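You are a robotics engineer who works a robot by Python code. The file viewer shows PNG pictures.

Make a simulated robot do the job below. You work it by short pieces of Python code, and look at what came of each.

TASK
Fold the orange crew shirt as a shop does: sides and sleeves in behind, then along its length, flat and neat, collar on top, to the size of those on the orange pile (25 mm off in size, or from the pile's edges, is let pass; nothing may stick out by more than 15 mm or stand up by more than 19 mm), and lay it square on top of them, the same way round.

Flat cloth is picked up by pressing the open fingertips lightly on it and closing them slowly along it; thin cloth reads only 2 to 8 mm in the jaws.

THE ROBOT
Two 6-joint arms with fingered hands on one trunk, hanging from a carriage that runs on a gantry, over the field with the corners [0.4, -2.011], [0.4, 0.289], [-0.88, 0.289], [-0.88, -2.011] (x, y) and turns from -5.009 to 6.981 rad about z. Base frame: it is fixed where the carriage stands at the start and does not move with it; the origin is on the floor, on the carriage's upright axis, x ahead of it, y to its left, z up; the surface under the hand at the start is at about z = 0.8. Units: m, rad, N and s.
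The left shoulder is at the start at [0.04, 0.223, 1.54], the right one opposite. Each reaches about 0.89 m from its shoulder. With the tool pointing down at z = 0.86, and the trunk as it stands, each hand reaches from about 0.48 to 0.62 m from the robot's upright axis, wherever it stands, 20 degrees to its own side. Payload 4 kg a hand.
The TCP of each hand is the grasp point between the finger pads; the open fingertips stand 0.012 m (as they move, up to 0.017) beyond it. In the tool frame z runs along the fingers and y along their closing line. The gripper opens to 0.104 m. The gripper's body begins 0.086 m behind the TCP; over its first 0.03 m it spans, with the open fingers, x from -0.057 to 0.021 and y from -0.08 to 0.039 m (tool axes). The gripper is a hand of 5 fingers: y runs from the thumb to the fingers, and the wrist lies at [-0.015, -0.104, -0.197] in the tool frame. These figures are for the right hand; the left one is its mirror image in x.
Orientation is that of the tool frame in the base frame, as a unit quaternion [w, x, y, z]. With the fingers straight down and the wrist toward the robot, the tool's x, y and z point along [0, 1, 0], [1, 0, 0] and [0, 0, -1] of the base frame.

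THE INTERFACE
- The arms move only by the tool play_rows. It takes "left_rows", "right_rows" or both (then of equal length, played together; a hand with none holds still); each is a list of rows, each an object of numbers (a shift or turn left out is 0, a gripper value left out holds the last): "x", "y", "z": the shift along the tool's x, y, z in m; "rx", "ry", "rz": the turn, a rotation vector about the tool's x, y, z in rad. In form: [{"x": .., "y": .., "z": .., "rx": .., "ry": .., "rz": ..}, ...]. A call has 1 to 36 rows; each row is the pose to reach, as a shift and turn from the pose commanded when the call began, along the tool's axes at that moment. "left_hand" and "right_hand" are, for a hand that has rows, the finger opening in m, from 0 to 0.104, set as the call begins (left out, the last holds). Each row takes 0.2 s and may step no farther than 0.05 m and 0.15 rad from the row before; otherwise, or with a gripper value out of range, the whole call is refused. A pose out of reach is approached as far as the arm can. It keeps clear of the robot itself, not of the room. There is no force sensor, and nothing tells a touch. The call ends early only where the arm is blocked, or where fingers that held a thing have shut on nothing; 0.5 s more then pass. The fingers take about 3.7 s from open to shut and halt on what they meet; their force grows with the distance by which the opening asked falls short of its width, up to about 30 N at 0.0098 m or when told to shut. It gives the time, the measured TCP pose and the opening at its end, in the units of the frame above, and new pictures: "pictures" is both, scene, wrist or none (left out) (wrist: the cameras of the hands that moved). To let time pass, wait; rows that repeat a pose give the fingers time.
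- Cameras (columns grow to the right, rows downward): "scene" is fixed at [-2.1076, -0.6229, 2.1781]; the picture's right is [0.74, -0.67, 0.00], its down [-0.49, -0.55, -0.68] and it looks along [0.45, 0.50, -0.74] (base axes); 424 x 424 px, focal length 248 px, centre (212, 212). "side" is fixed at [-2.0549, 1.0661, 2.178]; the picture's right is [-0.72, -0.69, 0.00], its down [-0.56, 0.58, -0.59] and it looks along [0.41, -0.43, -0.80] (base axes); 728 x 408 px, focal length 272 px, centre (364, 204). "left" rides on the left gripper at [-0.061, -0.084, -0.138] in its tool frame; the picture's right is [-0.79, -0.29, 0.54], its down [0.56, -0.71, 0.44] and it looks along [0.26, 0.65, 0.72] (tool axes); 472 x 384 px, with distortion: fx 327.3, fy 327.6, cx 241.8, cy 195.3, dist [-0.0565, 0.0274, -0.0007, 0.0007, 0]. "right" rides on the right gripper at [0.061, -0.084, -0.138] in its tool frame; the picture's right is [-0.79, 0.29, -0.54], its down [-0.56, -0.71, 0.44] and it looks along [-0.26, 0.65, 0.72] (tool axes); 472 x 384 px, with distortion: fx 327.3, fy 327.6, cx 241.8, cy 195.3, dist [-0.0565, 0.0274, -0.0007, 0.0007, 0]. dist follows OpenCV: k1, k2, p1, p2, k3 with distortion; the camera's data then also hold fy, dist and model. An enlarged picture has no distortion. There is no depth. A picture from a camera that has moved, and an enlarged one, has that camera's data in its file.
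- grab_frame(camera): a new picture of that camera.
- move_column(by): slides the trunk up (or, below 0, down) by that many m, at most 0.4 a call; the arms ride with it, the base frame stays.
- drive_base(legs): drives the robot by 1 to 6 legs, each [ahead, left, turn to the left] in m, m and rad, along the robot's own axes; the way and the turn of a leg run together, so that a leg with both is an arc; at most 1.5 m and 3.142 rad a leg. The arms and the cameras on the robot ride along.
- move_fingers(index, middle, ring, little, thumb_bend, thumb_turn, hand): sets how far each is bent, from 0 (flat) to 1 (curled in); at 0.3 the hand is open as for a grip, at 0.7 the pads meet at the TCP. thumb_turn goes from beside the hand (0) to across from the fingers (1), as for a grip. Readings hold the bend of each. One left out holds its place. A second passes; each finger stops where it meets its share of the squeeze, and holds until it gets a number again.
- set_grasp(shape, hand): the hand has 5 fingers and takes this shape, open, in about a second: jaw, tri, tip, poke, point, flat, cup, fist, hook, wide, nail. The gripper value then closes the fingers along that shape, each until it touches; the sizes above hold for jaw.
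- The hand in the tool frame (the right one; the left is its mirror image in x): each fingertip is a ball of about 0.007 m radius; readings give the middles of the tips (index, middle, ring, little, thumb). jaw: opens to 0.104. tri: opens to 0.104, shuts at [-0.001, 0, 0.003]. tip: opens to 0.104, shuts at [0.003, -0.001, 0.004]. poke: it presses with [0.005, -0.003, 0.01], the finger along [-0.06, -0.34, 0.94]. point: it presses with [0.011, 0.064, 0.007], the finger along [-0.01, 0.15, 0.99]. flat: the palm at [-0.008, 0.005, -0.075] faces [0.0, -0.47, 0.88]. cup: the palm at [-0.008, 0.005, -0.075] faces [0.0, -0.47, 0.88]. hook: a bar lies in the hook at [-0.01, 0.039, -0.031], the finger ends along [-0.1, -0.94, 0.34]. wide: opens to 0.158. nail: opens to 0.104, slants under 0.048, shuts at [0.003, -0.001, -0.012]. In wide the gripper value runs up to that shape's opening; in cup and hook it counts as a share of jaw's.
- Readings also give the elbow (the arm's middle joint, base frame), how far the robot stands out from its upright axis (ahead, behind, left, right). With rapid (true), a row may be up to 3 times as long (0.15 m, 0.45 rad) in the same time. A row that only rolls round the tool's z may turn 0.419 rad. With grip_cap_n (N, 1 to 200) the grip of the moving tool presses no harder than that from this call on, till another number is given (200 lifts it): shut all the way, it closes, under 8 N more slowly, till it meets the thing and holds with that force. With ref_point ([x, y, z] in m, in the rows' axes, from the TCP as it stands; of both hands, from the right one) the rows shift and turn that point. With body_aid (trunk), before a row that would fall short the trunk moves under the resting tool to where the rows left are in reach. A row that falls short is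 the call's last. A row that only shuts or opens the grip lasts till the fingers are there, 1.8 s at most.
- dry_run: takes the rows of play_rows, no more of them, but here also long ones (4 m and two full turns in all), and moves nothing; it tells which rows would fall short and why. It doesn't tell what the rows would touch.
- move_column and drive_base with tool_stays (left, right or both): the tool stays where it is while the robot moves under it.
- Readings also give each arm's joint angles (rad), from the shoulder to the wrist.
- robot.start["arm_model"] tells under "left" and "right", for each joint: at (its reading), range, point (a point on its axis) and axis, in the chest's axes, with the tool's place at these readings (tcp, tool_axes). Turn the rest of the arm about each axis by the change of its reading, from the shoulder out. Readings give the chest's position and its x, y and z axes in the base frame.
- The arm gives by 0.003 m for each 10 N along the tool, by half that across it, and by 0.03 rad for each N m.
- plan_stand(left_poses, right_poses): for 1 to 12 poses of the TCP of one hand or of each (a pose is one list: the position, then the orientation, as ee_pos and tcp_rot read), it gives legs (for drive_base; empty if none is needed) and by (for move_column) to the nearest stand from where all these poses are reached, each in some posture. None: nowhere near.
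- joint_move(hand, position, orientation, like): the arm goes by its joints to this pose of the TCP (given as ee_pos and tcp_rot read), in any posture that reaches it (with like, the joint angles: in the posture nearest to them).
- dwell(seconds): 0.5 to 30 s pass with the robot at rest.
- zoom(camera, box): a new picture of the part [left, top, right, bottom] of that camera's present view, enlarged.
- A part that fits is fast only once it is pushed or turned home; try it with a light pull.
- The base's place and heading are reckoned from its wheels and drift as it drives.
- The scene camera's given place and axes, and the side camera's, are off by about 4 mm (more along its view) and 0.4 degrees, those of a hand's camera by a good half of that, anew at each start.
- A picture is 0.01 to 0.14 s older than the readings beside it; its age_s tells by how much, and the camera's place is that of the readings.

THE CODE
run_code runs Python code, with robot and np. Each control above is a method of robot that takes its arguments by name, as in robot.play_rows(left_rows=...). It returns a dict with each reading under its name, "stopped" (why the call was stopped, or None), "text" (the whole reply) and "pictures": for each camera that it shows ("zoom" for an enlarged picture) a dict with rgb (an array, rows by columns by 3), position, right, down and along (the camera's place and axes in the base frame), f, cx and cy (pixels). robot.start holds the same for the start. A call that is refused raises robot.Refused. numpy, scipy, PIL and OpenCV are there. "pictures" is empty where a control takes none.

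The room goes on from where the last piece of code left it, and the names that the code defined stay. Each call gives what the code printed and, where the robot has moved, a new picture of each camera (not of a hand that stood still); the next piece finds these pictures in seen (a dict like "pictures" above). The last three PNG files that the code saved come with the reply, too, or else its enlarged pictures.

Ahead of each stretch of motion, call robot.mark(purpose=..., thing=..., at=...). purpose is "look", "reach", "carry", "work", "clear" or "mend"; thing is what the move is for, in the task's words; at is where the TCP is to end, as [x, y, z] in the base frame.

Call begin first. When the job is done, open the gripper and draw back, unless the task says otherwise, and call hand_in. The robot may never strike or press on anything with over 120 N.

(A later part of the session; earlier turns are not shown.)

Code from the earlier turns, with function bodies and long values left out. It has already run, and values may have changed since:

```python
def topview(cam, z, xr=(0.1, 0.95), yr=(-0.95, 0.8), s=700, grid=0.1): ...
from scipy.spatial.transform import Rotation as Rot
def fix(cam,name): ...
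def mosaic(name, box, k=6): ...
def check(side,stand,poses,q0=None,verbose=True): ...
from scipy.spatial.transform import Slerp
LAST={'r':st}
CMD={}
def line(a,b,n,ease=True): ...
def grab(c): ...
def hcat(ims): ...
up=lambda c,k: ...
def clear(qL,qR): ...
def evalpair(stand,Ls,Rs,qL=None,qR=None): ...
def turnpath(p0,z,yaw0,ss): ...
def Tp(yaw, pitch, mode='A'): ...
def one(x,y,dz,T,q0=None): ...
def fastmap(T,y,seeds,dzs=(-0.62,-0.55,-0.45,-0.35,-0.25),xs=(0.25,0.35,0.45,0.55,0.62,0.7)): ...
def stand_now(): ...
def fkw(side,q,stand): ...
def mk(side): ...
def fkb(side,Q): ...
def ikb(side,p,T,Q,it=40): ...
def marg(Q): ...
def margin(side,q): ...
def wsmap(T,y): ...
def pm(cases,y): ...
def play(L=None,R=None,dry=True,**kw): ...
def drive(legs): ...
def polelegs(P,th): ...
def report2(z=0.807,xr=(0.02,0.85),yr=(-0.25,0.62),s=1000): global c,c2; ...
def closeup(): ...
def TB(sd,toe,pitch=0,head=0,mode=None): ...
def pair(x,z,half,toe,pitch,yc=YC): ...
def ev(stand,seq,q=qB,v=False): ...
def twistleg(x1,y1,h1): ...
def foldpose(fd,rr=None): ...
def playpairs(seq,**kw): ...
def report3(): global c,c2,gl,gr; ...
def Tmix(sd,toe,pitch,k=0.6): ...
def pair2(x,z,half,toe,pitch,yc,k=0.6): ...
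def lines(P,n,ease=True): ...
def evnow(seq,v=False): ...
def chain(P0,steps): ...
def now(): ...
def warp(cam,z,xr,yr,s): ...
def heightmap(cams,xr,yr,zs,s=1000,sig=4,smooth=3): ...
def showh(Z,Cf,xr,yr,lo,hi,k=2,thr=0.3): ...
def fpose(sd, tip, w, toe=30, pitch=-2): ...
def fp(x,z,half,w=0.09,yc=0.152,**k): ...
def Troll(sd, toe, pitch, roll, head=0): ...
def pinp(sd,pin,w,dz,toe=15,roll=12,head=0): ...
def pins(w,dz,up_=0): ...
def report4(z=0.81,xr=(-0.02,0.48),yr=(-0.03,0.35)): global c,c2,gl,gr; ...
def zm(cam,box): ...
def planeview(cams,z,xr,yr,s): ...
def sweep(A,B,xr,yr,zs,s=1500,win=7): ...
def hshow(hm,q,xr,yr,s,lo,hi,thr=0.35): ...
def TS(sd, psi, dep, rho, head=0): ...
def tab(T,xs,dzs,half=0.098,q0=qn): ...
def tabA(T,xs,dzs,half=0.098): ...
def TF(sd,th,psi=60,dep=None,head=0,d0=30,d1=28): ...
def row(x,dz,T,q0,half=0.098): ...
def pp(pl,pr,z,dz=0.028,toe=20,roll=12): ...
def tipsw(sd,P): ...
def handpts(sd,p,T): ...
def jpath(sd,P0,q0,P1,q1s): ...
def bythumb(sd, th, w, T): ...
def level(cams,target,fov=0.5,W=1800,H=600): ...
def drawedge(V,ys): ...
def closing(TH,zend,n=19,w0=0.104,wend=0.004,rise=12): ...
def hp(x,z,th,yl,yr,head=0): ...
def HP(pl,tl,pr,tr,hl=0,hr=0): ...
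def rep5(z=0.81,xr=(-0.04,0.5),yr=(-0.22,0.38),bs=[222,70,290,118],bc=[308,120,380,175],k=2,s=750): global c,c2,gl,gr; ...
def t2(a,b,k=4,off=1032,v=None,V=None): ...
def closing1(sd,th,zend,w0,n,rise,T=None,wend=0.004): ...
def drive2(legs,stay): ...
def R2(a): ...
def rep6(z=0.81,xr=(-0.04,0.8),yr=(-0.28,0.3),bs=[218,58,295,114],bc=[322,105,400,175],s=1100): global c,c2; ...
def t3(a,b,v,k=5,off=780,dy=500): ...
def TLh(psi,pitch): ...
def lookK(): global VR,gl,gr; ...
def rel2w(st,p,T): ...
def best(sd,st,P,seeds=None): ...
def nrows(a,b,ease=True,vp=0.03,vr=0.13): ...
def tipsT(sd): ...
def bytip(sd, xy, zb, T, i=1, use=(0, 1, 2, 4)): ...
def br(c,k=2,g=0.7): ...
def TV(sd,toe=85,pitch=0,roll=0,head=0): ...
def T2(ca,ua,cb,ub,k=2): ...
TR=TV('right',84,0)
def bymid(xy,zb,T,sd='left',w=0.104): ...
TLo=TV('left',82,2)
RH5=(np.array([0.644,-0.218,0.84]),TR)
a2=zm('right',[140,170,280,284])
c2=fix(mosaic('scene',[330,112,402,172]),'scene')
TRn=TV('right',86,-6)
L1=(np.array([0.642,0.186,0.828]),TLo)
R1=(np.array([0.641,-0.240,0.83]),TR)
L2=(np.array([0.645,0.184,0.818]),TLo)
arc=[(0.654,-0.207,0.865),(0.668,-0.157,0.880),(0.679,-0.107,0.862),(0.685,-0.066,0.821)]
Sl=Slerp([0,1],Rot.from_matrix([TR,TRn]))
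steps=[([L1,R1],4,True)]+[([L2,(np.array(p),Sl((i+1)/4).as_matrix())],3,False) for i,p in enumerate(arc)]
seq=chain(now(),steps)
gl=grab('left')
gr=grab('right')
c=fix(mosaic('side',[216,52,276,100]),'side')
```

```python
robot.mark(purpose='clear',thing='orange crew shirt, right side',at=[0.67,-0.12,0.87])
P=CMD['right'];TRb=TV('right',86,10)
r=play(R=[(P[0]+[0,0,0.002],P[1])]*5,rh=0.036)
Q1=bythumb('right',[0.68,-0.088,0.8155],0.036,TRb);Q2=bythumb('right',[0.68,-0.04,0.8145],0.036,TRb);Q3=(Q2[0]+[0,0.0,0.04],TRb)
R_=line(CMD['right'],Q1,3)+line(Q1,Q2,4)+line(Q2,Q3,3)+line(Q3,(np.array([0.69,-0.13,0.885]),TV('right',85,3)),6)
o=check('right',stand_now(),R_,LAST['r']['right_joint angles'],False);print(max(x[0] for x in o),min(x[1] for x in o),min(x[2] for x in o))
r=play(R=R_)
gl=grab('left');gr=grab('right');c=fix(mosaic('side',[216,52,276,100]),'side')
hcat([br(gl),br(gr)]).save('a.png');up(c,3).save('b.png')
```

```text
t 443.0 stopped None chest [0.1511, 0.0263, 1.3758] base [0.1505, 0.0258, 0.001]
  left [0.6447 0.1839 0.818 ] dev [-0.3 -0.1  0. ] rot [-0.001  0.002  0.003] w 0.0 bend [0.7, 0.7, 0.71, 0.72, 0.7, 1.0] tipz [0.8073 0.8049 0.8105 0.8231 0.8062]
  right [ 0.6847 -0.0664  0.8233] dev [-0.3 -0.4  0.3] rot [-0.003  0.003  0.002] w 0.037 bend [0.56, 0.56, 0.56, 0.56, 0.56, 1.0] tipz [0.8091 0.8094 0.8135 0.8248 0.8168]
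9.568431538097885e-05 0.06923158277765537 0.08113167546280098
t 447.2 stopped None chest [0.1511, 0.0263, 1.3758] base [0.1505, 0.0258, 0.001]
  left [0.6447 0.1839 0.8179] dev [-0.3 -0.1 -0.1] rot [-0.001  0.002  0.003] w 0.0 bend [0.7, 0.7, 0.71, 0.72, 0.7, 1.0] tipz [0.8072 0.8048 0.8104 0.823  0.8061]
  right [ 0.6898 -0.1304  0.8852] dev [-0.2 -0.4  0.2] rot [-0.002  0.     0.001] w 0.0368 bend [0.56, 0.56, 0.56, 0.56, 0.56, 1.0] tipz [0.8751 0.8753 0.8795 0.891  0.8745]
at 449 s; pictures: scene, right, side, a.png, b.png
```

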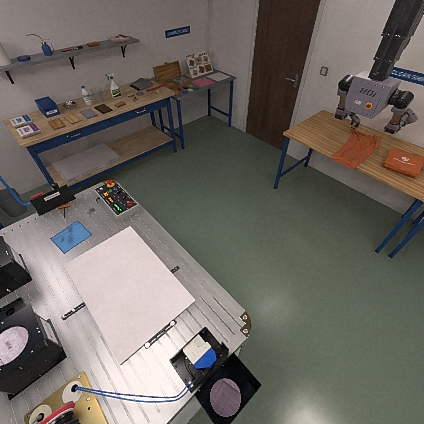

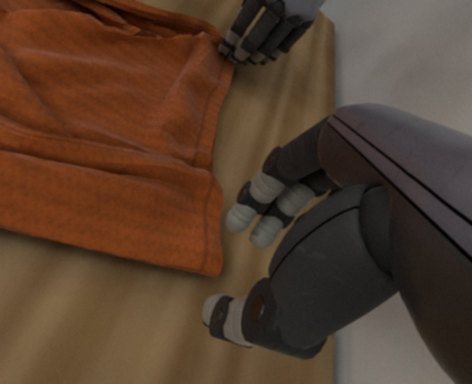

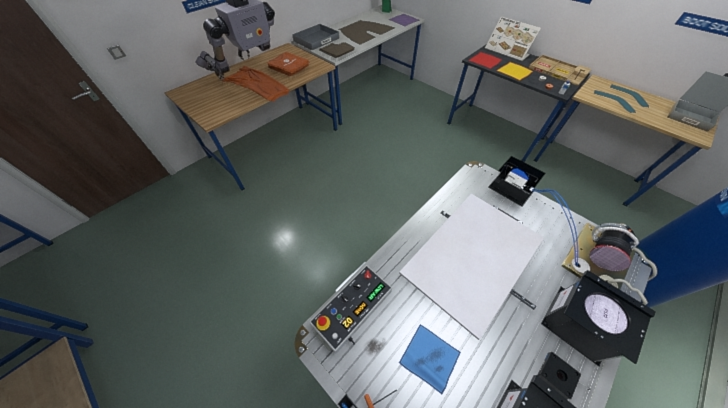

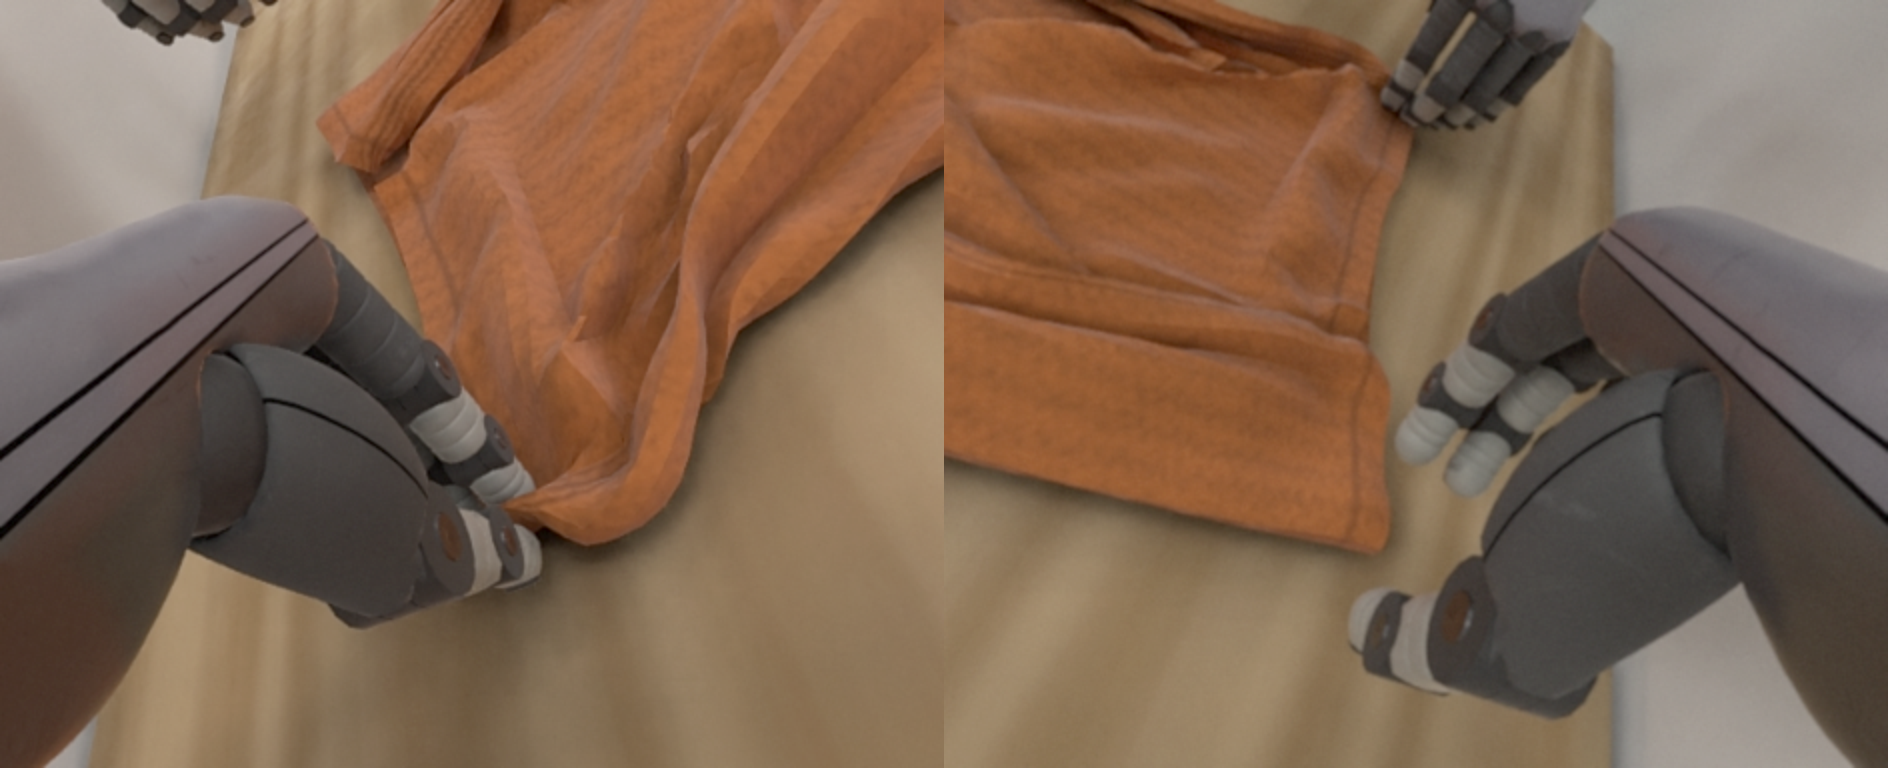

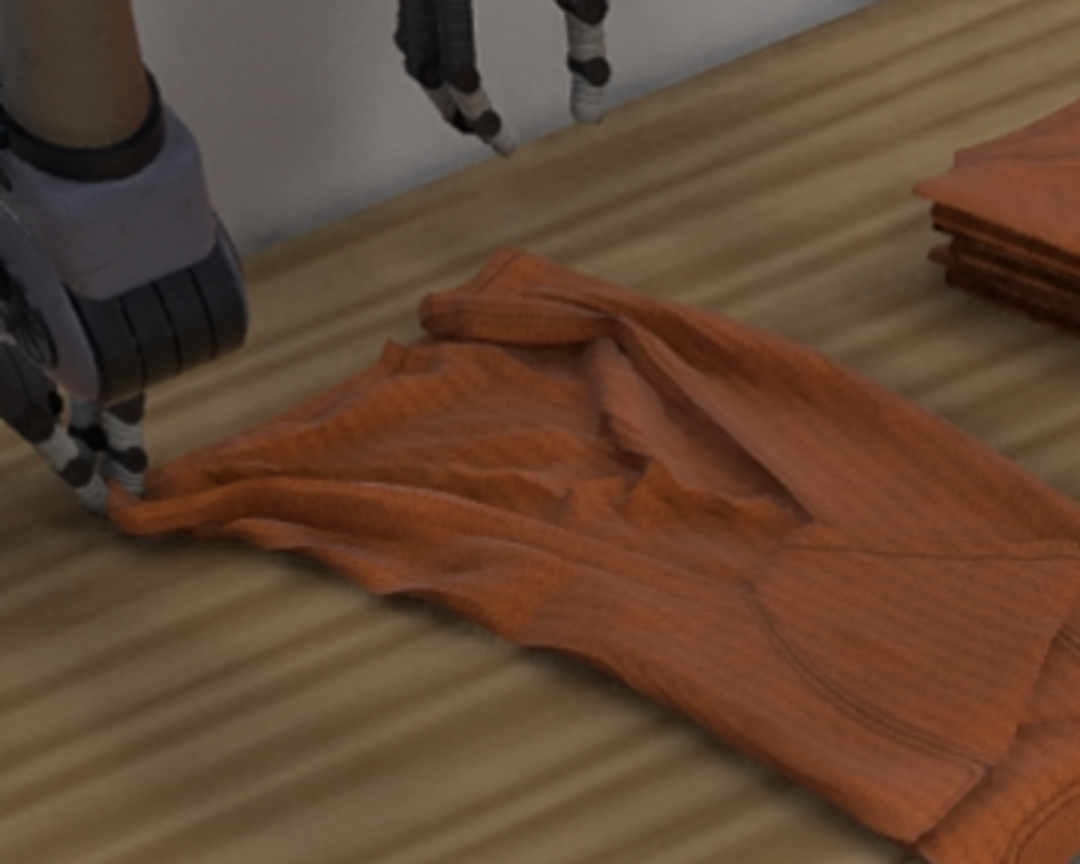

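```python
c2=fix(mosaic('scene',[330,112,402,172]),'scene')
hcat([topview(g,0.81,(0.3,0.75),(-0.2,0.22),1500,0.05) for g in(gl,gr,c)]).save('a.png');up(c2,2).save('b.png')
```

```text
at 449 s; pictures: a.png, b.png
```

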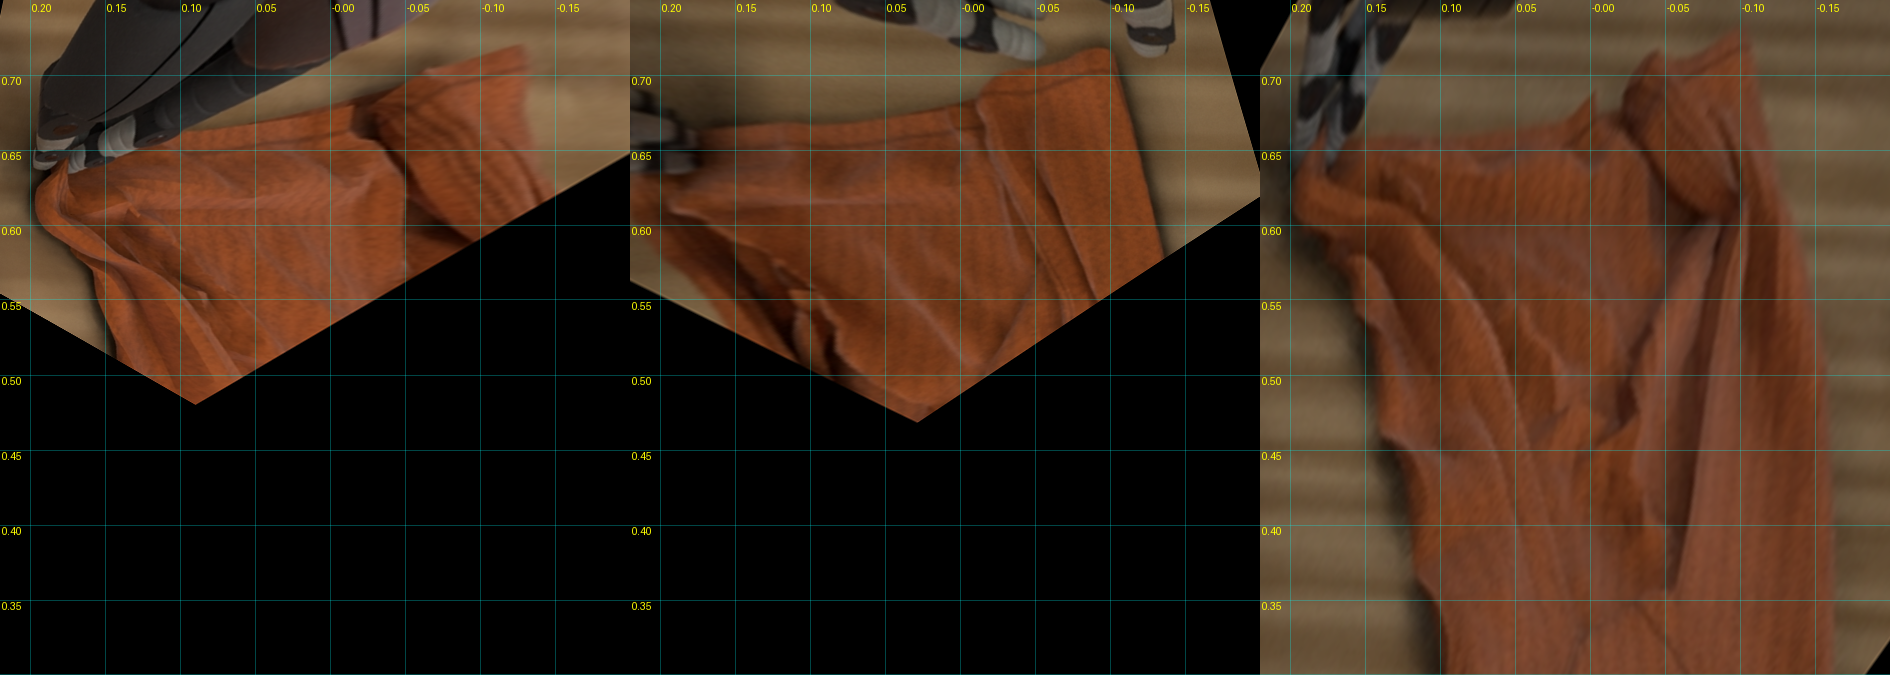

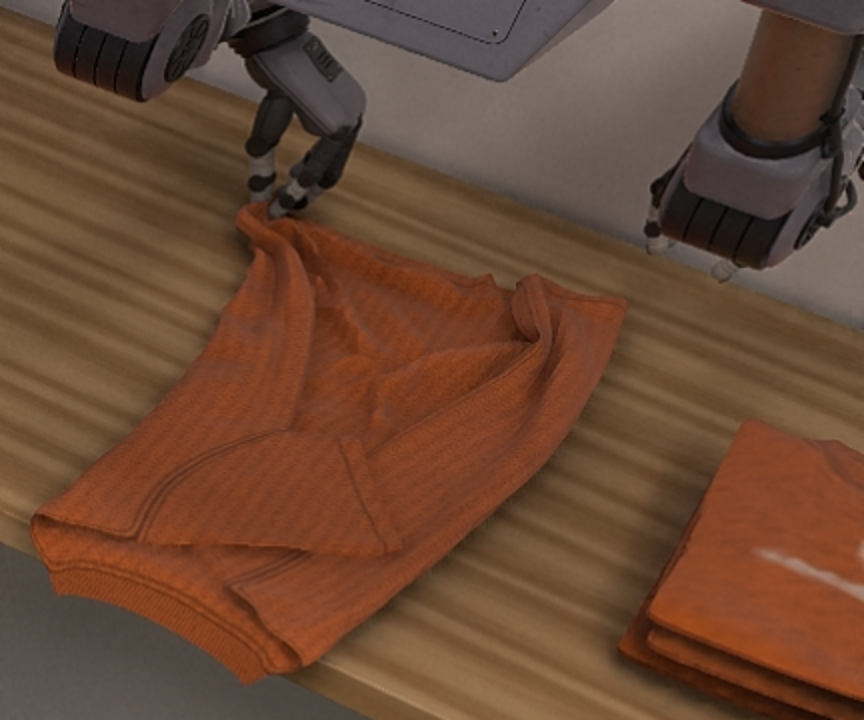

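```python
TRp=TV('right',86,0)
Pa=(np.array([0.676,-0.083,0.845]),TRp);Pb=(np.array([0.676,-0.083,0.8132]),TRp);Pc=(np.array([0.678,-0.122,0.8132]),TRp)
L0=CMD['left'];L3=(np.array([0.666,0.164,0.819]),TLo)
robot.mark(purpose='mend',thing='orange crew shirt, right side',at=Pc[0].tolist())
seq=chain(now(),[([L0,Pa],4,True),([L0,Pb],4,True),([L3,Pc],5,True)]);_=evnow(seq)
r=playpairs(seq,rh=0.022)
g1=grab('left')
TLn=TV('left',86,8)
arc=[(0.673,0.145,0.853),(0.681,0.105,0.868),(0.687,0.068,0.852),(0.690,0.044,0.822)]
Sl=Slerp([0,1],Rot.from_matrix([TLo,TLn]))
seq=chain(now(),[([(np.array(p),Sl((i+1)/4).as_matrix()),Pc],3,False) for i,p in enumerate(arc)]);_=evnow(seq)
robot.mark(purpose='work',thing='orange crew shirt, left side',at=list(arc[-1]))
r=play(L=[s_[0] for s_ in seq])
gl=grab('left');gr=grab('right');c=fix(mosaic('side',[216,52,276,100]),'side');c2=fix(mosaic('scene',[330,112,402,172]),'scene')
hcat([br(gl),br(gr)]).save('a.png');hcat([up(c,3),up(c2,2)]).save('b.png');hcat([topview(g,0.81,(0.25,0.75),(-0.2,0.2),1600,0.05) for g in(c,c2,gl)]).save('c.png')
```

```text
err 0.0001 margin 0.12 sv 0.090 clear 0.153
t 451.9 stopped None chest [0.1514, 0.0265, 1.3758] base [0.1505, 0.0258, 0.001]
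  left [0.6658 0.1644 0.8188] dev [-0.2  0.4 -0.2] rot [-0.001  0.002  0.003] w 0.0 bend [0.7, 0.7, 0.71, 0.72, 0.7, 1.0] tipz [0.8081 0.8057 0.8113 0.8239 0.807 ]
  right [ 0.679  -0.1204  0.8157] dev [1.  1.6 2.5] rot [ 0.004 -0.002 -0.004] w 0.0223 bend [0.61, 0.62, 0.62, 0.62, 0.61, 1.0] tipz [0.8047 0.8046 0.8094 0.821  0.8056]
err 0.0000 margin 0.05 sv 0.074 clear 0.051
t 456.1 stopped None chest [0.1513, 0.0264, 1.3758] base [0.1505, 0.0259, 0.001]
  left [0.6903 0.0448 0.8227] dev [0.3 0.8 0.7] rot [0.001 0.003 0.004] w 0.0 bend [0.7, 0.7, 0.71, 0.72, 0.7, 1.0] tipz [0.8127 0.8102 0.8153 0.8279 0.8099]
  right [ 0.6793 -0.1212  0.8156] dev [1.3 0.8 2.4] rot [ 0.002 -0.002 -0.002] w 0.0225 bend [0.62, 0.62, 0.62, 0.62, 0.61, 1.0] tipz [0.8045 0.8045 0.8093 0.8208 0.8056]
at 456 s; pictures: scene, right, left, side, a.png, b.png, c.png
```

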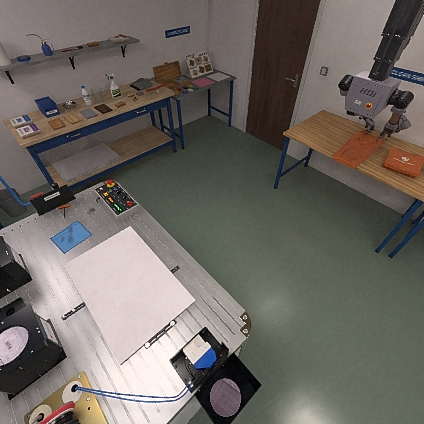

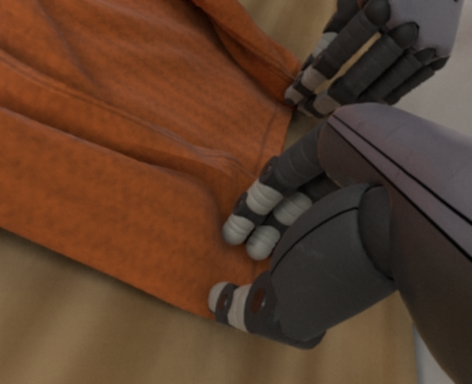

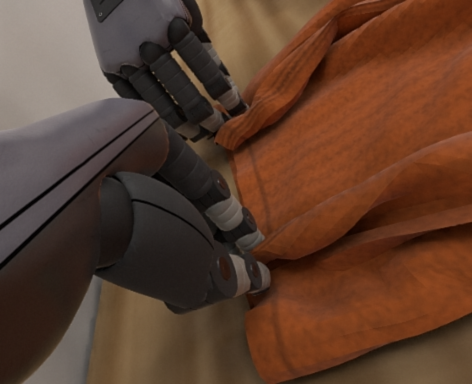

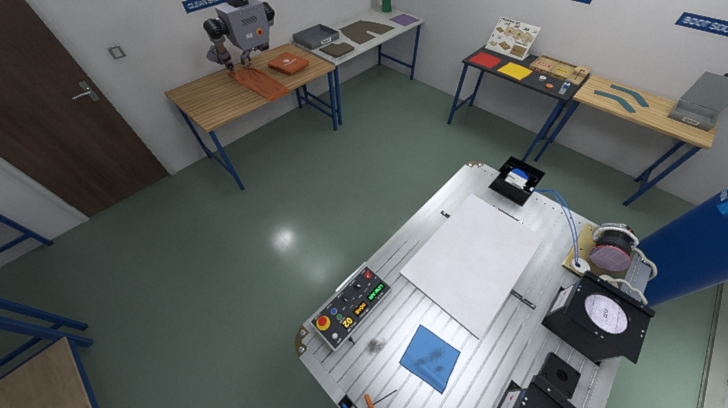

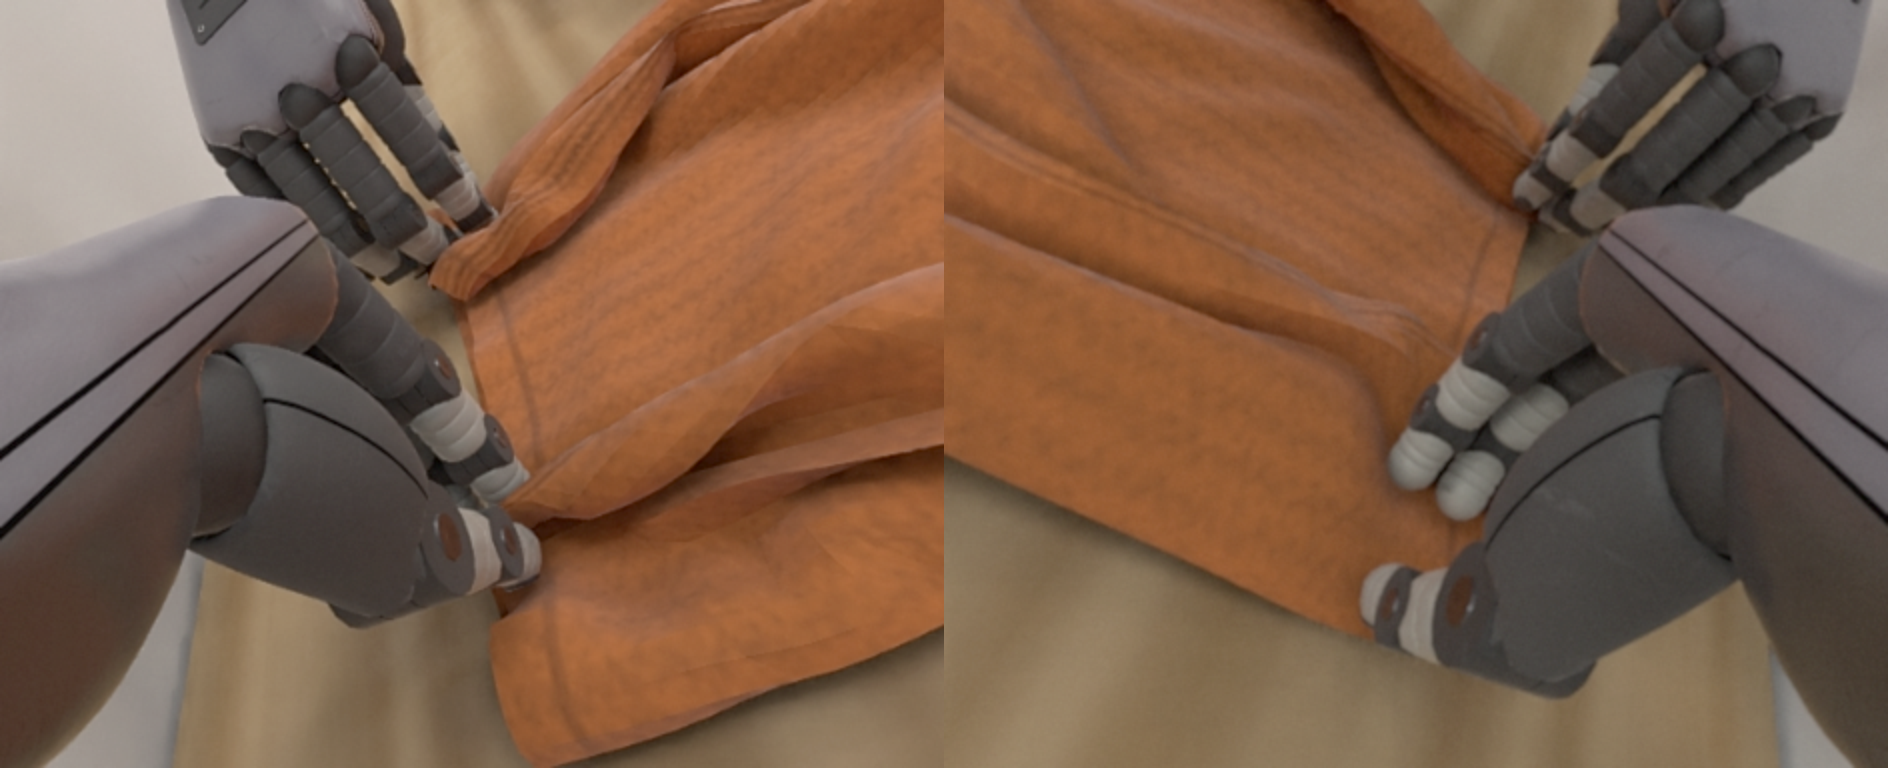

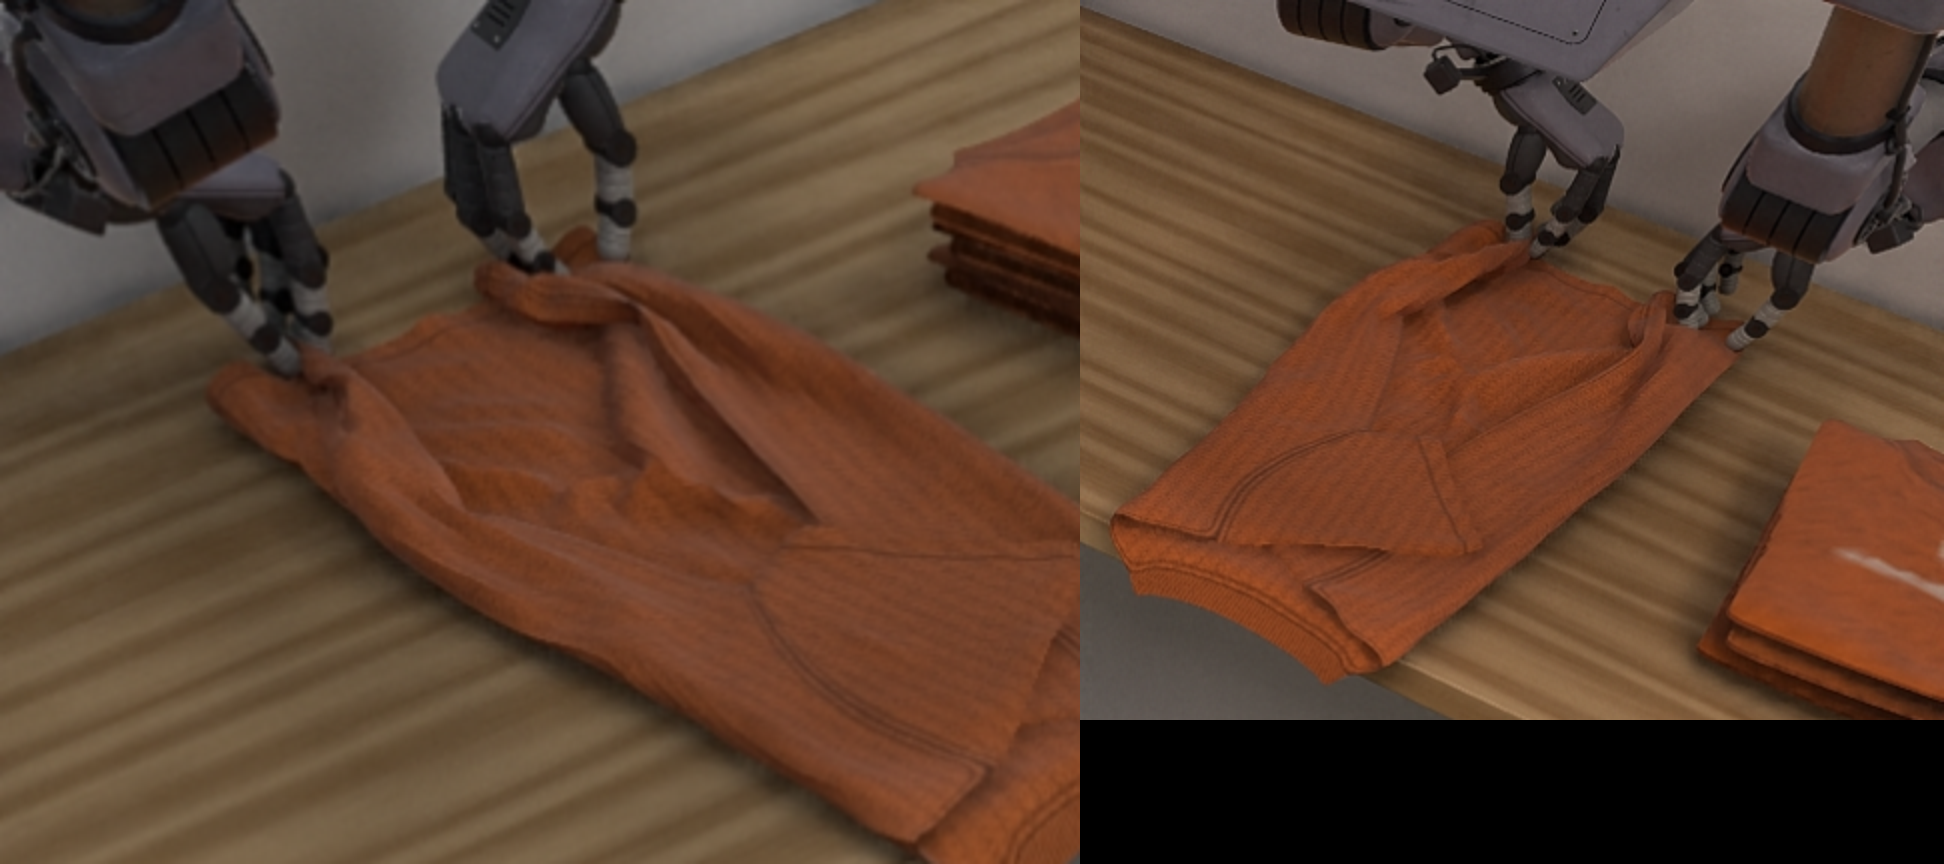

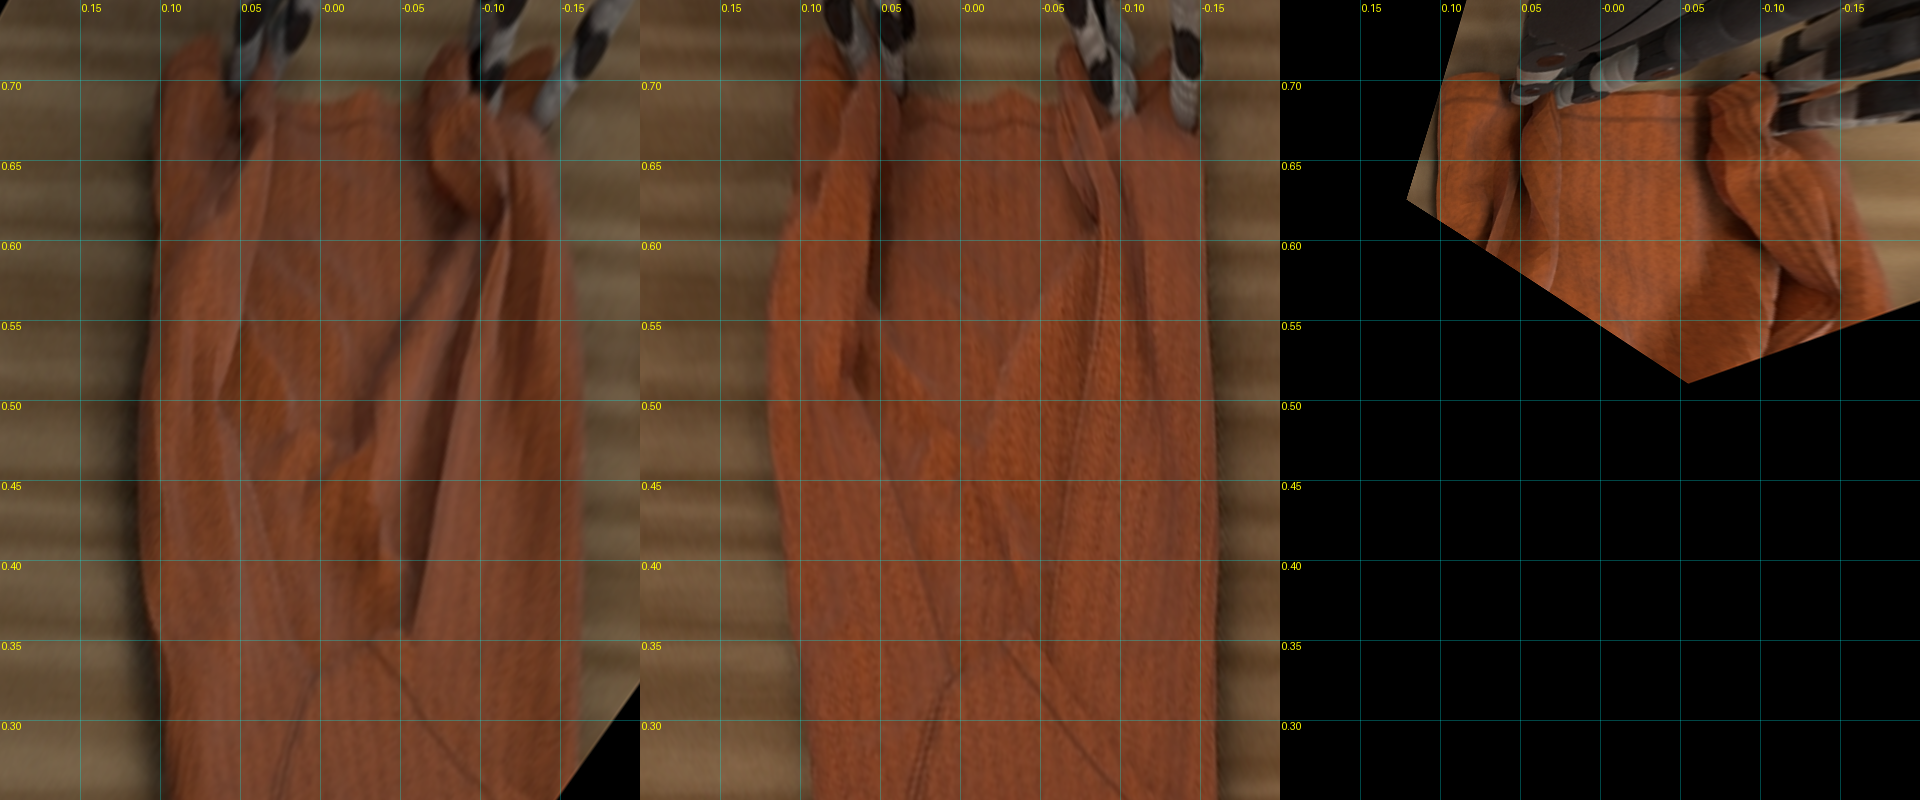

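```python
def ironp(sd,xy,zb,w,dz=0.003,toe=88,head=0):
    ph=np.degrees(np.arcsin((dz+0.0015)/(w+0.015)))
    return bythumb(sd,[xy[0],xy[1],zb+0.007],w,TV(sd,toe,min(ph,9),0,head))
def iron(sd,xy,zb,w0,w1,dz=0.003,toe=88,head=0):
    n=int(np.ceil((w1-w0)/0.028/0.2+0.25))
    return [ironp(sd,xy,zb,min(w1,w0+0.028*max(0,0.2*i-0.05)),dz,toe,head) for i in range(1,n+1)]
L4=(np.array([0.701,0.028,0.823]),TV('left',90,14))
seq=chain(now(),[([L4,Pc],4,True)]);_=evnow(seq)
r=play(L=[s_[0] for s_ in seq])
robot.mark(purpose='clear',thing='orange crew shirt, left side',at=[0.685,0.11,0.865])
L5=(L4[0]+[0,0,0.04],L4[1]);L6=(np.array([0.69,0.12,0.87]),TV('left',92,6))
r=play(L=[L4]*3+line(L4,L5,3)+line(L5,L6,4),lh=0.02)
th=(np.array(r['right_fingertips'])[4]@CMD['right'][1].T+CMD['right'][0]);print('thumb',th)
R_=iron('right',th[:2],0.8015,0.022,0.10,toe=86)
_=evnow([[L6,p] for p in R_])
robot.mark(purpose='work',thing='orange crew shirt, right flap (smooth it)',at=R_[-1][0].tolist())
r=play(R=R_,rh=0.10)
gl=grab('left');gr=grab('right');c=fix(mosaic('side',[216,52,276,100]),'side');c2=fix(mosaic('scene',[330,112,402,172]),'scene')
hcat([br(gl),br(gr)]).save('a.png');hcat([up(c,3),up(c2,2)]).save('b.png')
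```

```text
err 0.0000 margin 0.07 sv 0.038 clear 0.038
t 457.4 stopped None chest [0.1512, 0.0263, 1.3758] base [0.1505, 0.0258, 0.001]
  left [0.7009 0.0285 0.8232] dev [-0.1  0.5  0.2] rot [ 0.004 -0.002  0.002] w 0.0 bend [0.7, 0.7, 0.71, 0.72, 0.7, 1.0] tipz [0.8128 0.8114 0.8159 0.8285 0.8095]
  right [ 0.6794 -0.1215  0.8158] dev [1.4 0.5 2.6] rot [ 0.002 -0.002 -0.002] w 0.0221 bend [0.61, 0.61, 0.62, 0.62, 0.61, 1.0] tipz [0.8047 0.8047 0.8095 0.821  0.8058]
t 460.5 stopped None chest [0.1513, 0.0263, 1.3758] base [0.1505, 0.0258, 0.001]
  left [0.6903 0.1204 0.8705] dev [0.3 0.4 0.5] rot [0.001 0.    0.001] w 0.0196 bend [0.63, 0.62, 0.63, 0.62, 0.63, 1.0] tipz [0.8621 0.8606 0.8645 0.8769 0.8585]
  right [ 0.6795 -0.1216  0.8156] dev [1.5 0.4 2.4] rot [ 0.002 -0.002 -0.004] w 0.0225 bend [0.61, 0.61, 0.62, 0.62, 0.61, 1.0] tipz [0.8045 0.8045 0.8093 0.8208 0.8056]
thumb [ 0.6768 -0.1405  0.8102]
err 0.0001 margin 0.16 sv 0.082 clear 0.088
t 463.8 stopped None chest [0.1511, 0.0263, 1.3758] base [0.1505, 0.0258, 0.001]
  left [0.6901 0.1198 0.8704] dev [ 0.1 -0.2  0.4] rot [0.001 0.    0.001] w 0.0196 bend [0.63, 0.62, 0.63, 0.62, 0.63, 1.0] tipz [0.862  0.8605 0.8644 0.8768 0.8584]
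  right [ 0.6808 -0.0829  0.8135] dev [-0.  -0.2  0.2] rot [ 0.001  0.001 -0.004] w 0.0966 bend [0.32, 0.31, 0.32, 0.32, 0.12, 0.98] tipz [0.8055 0.8048 0.8088 0.8264 0.8028]
at 464 s; pictures: scene, right, left, side, a.png, b.png
```

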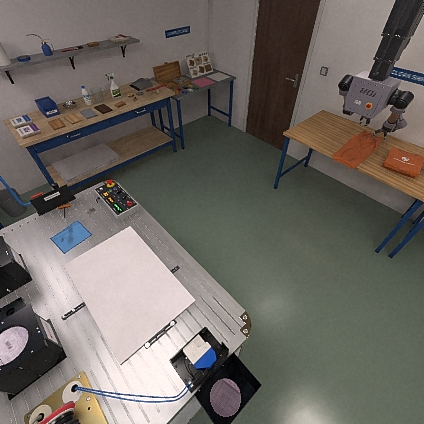

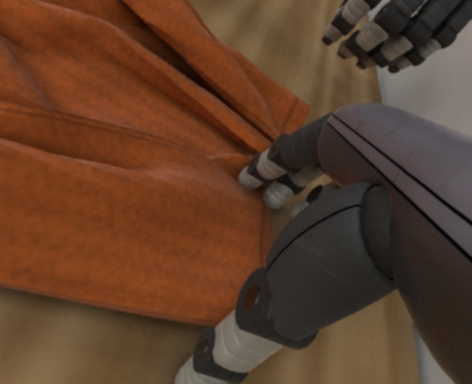

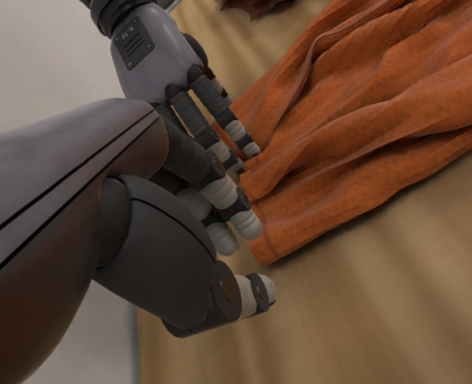

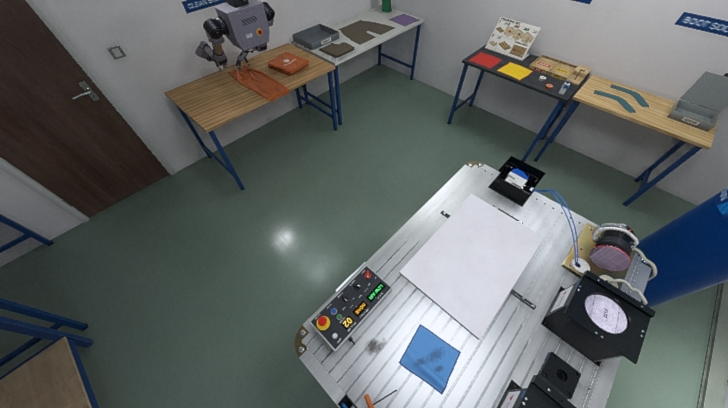

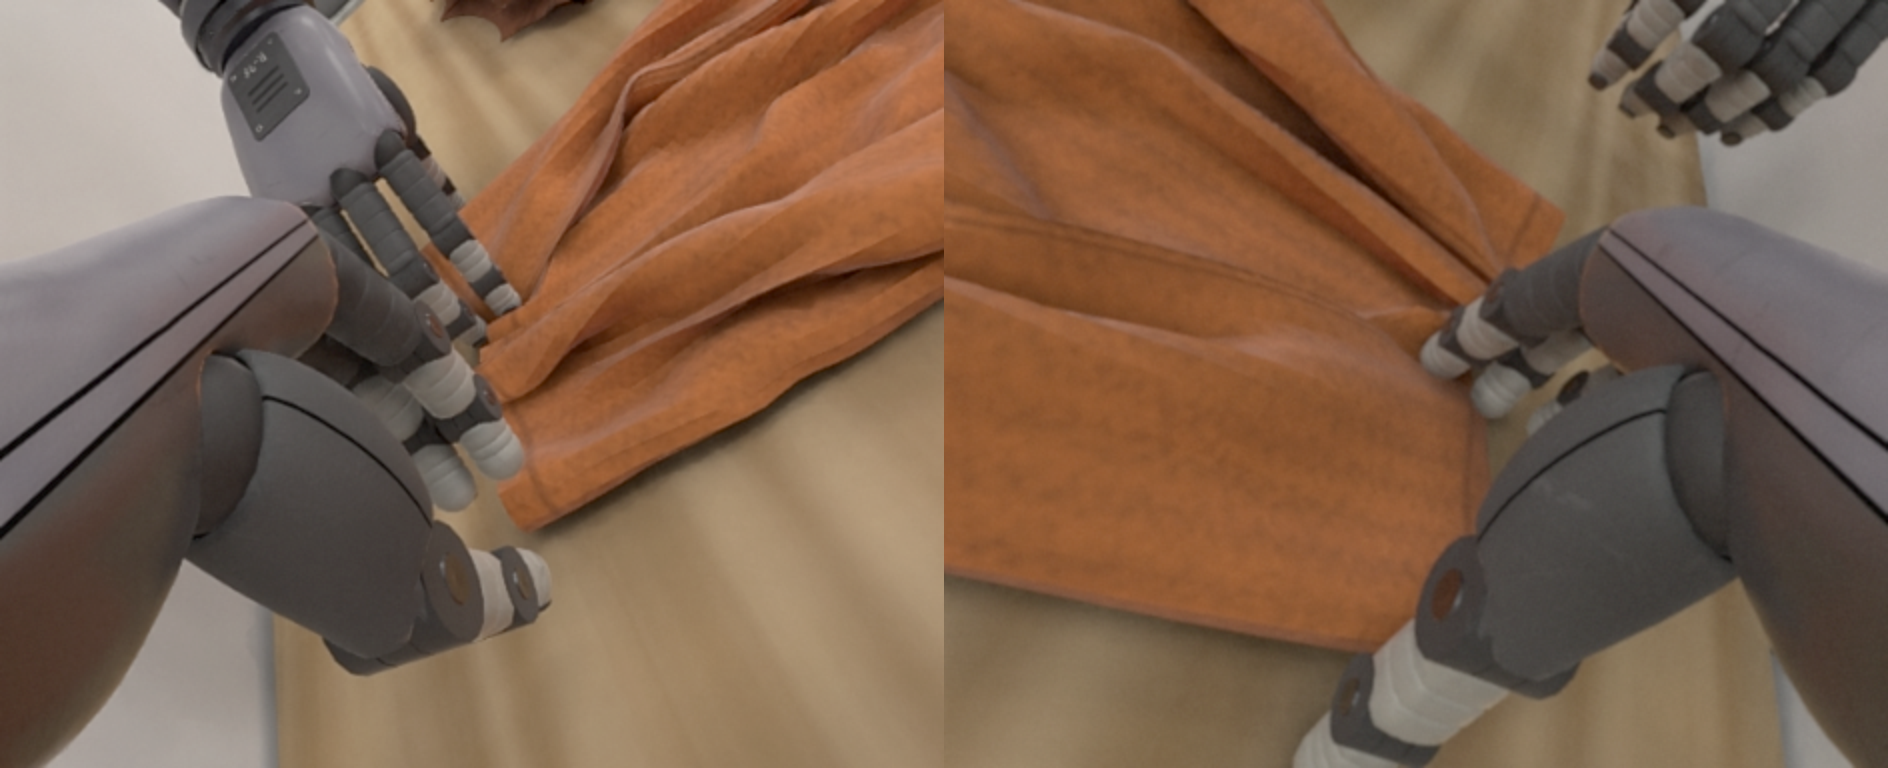

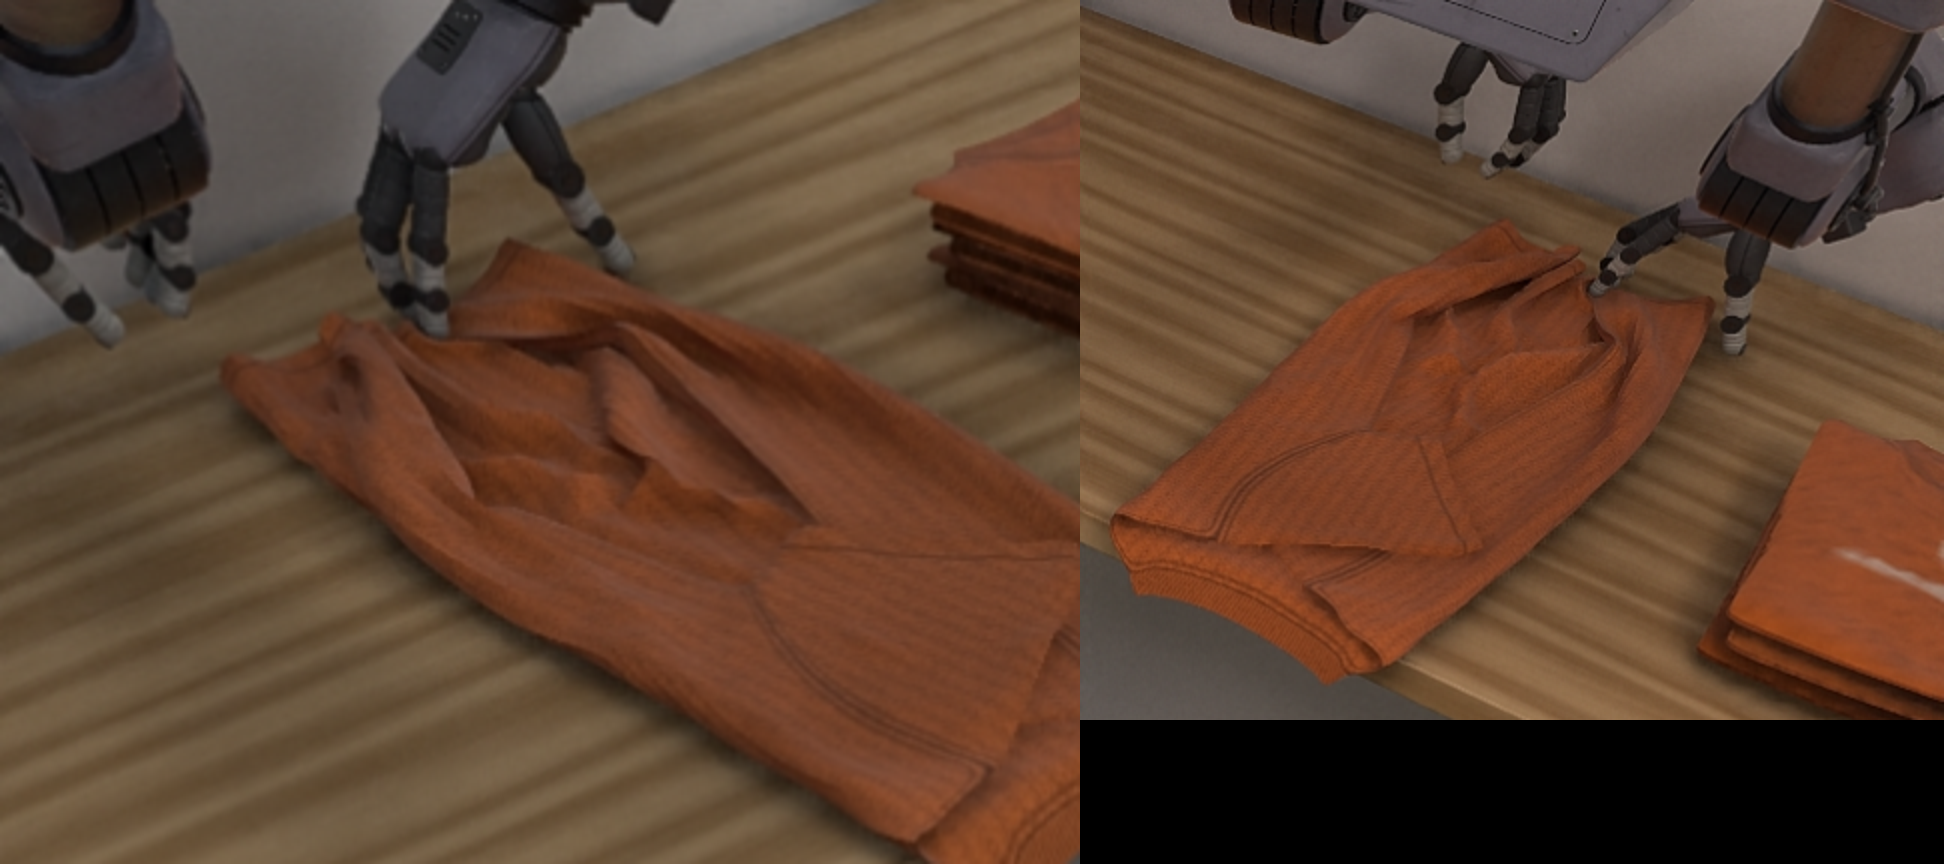

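```python
hcat([topview(g,0.812,(0.3,0.76),(-0.2,0.17),1300,0.05) for g in(gl,gr,c,c2)]).save('a.png')
```

```text
at 464 s; pictures: a.png
```

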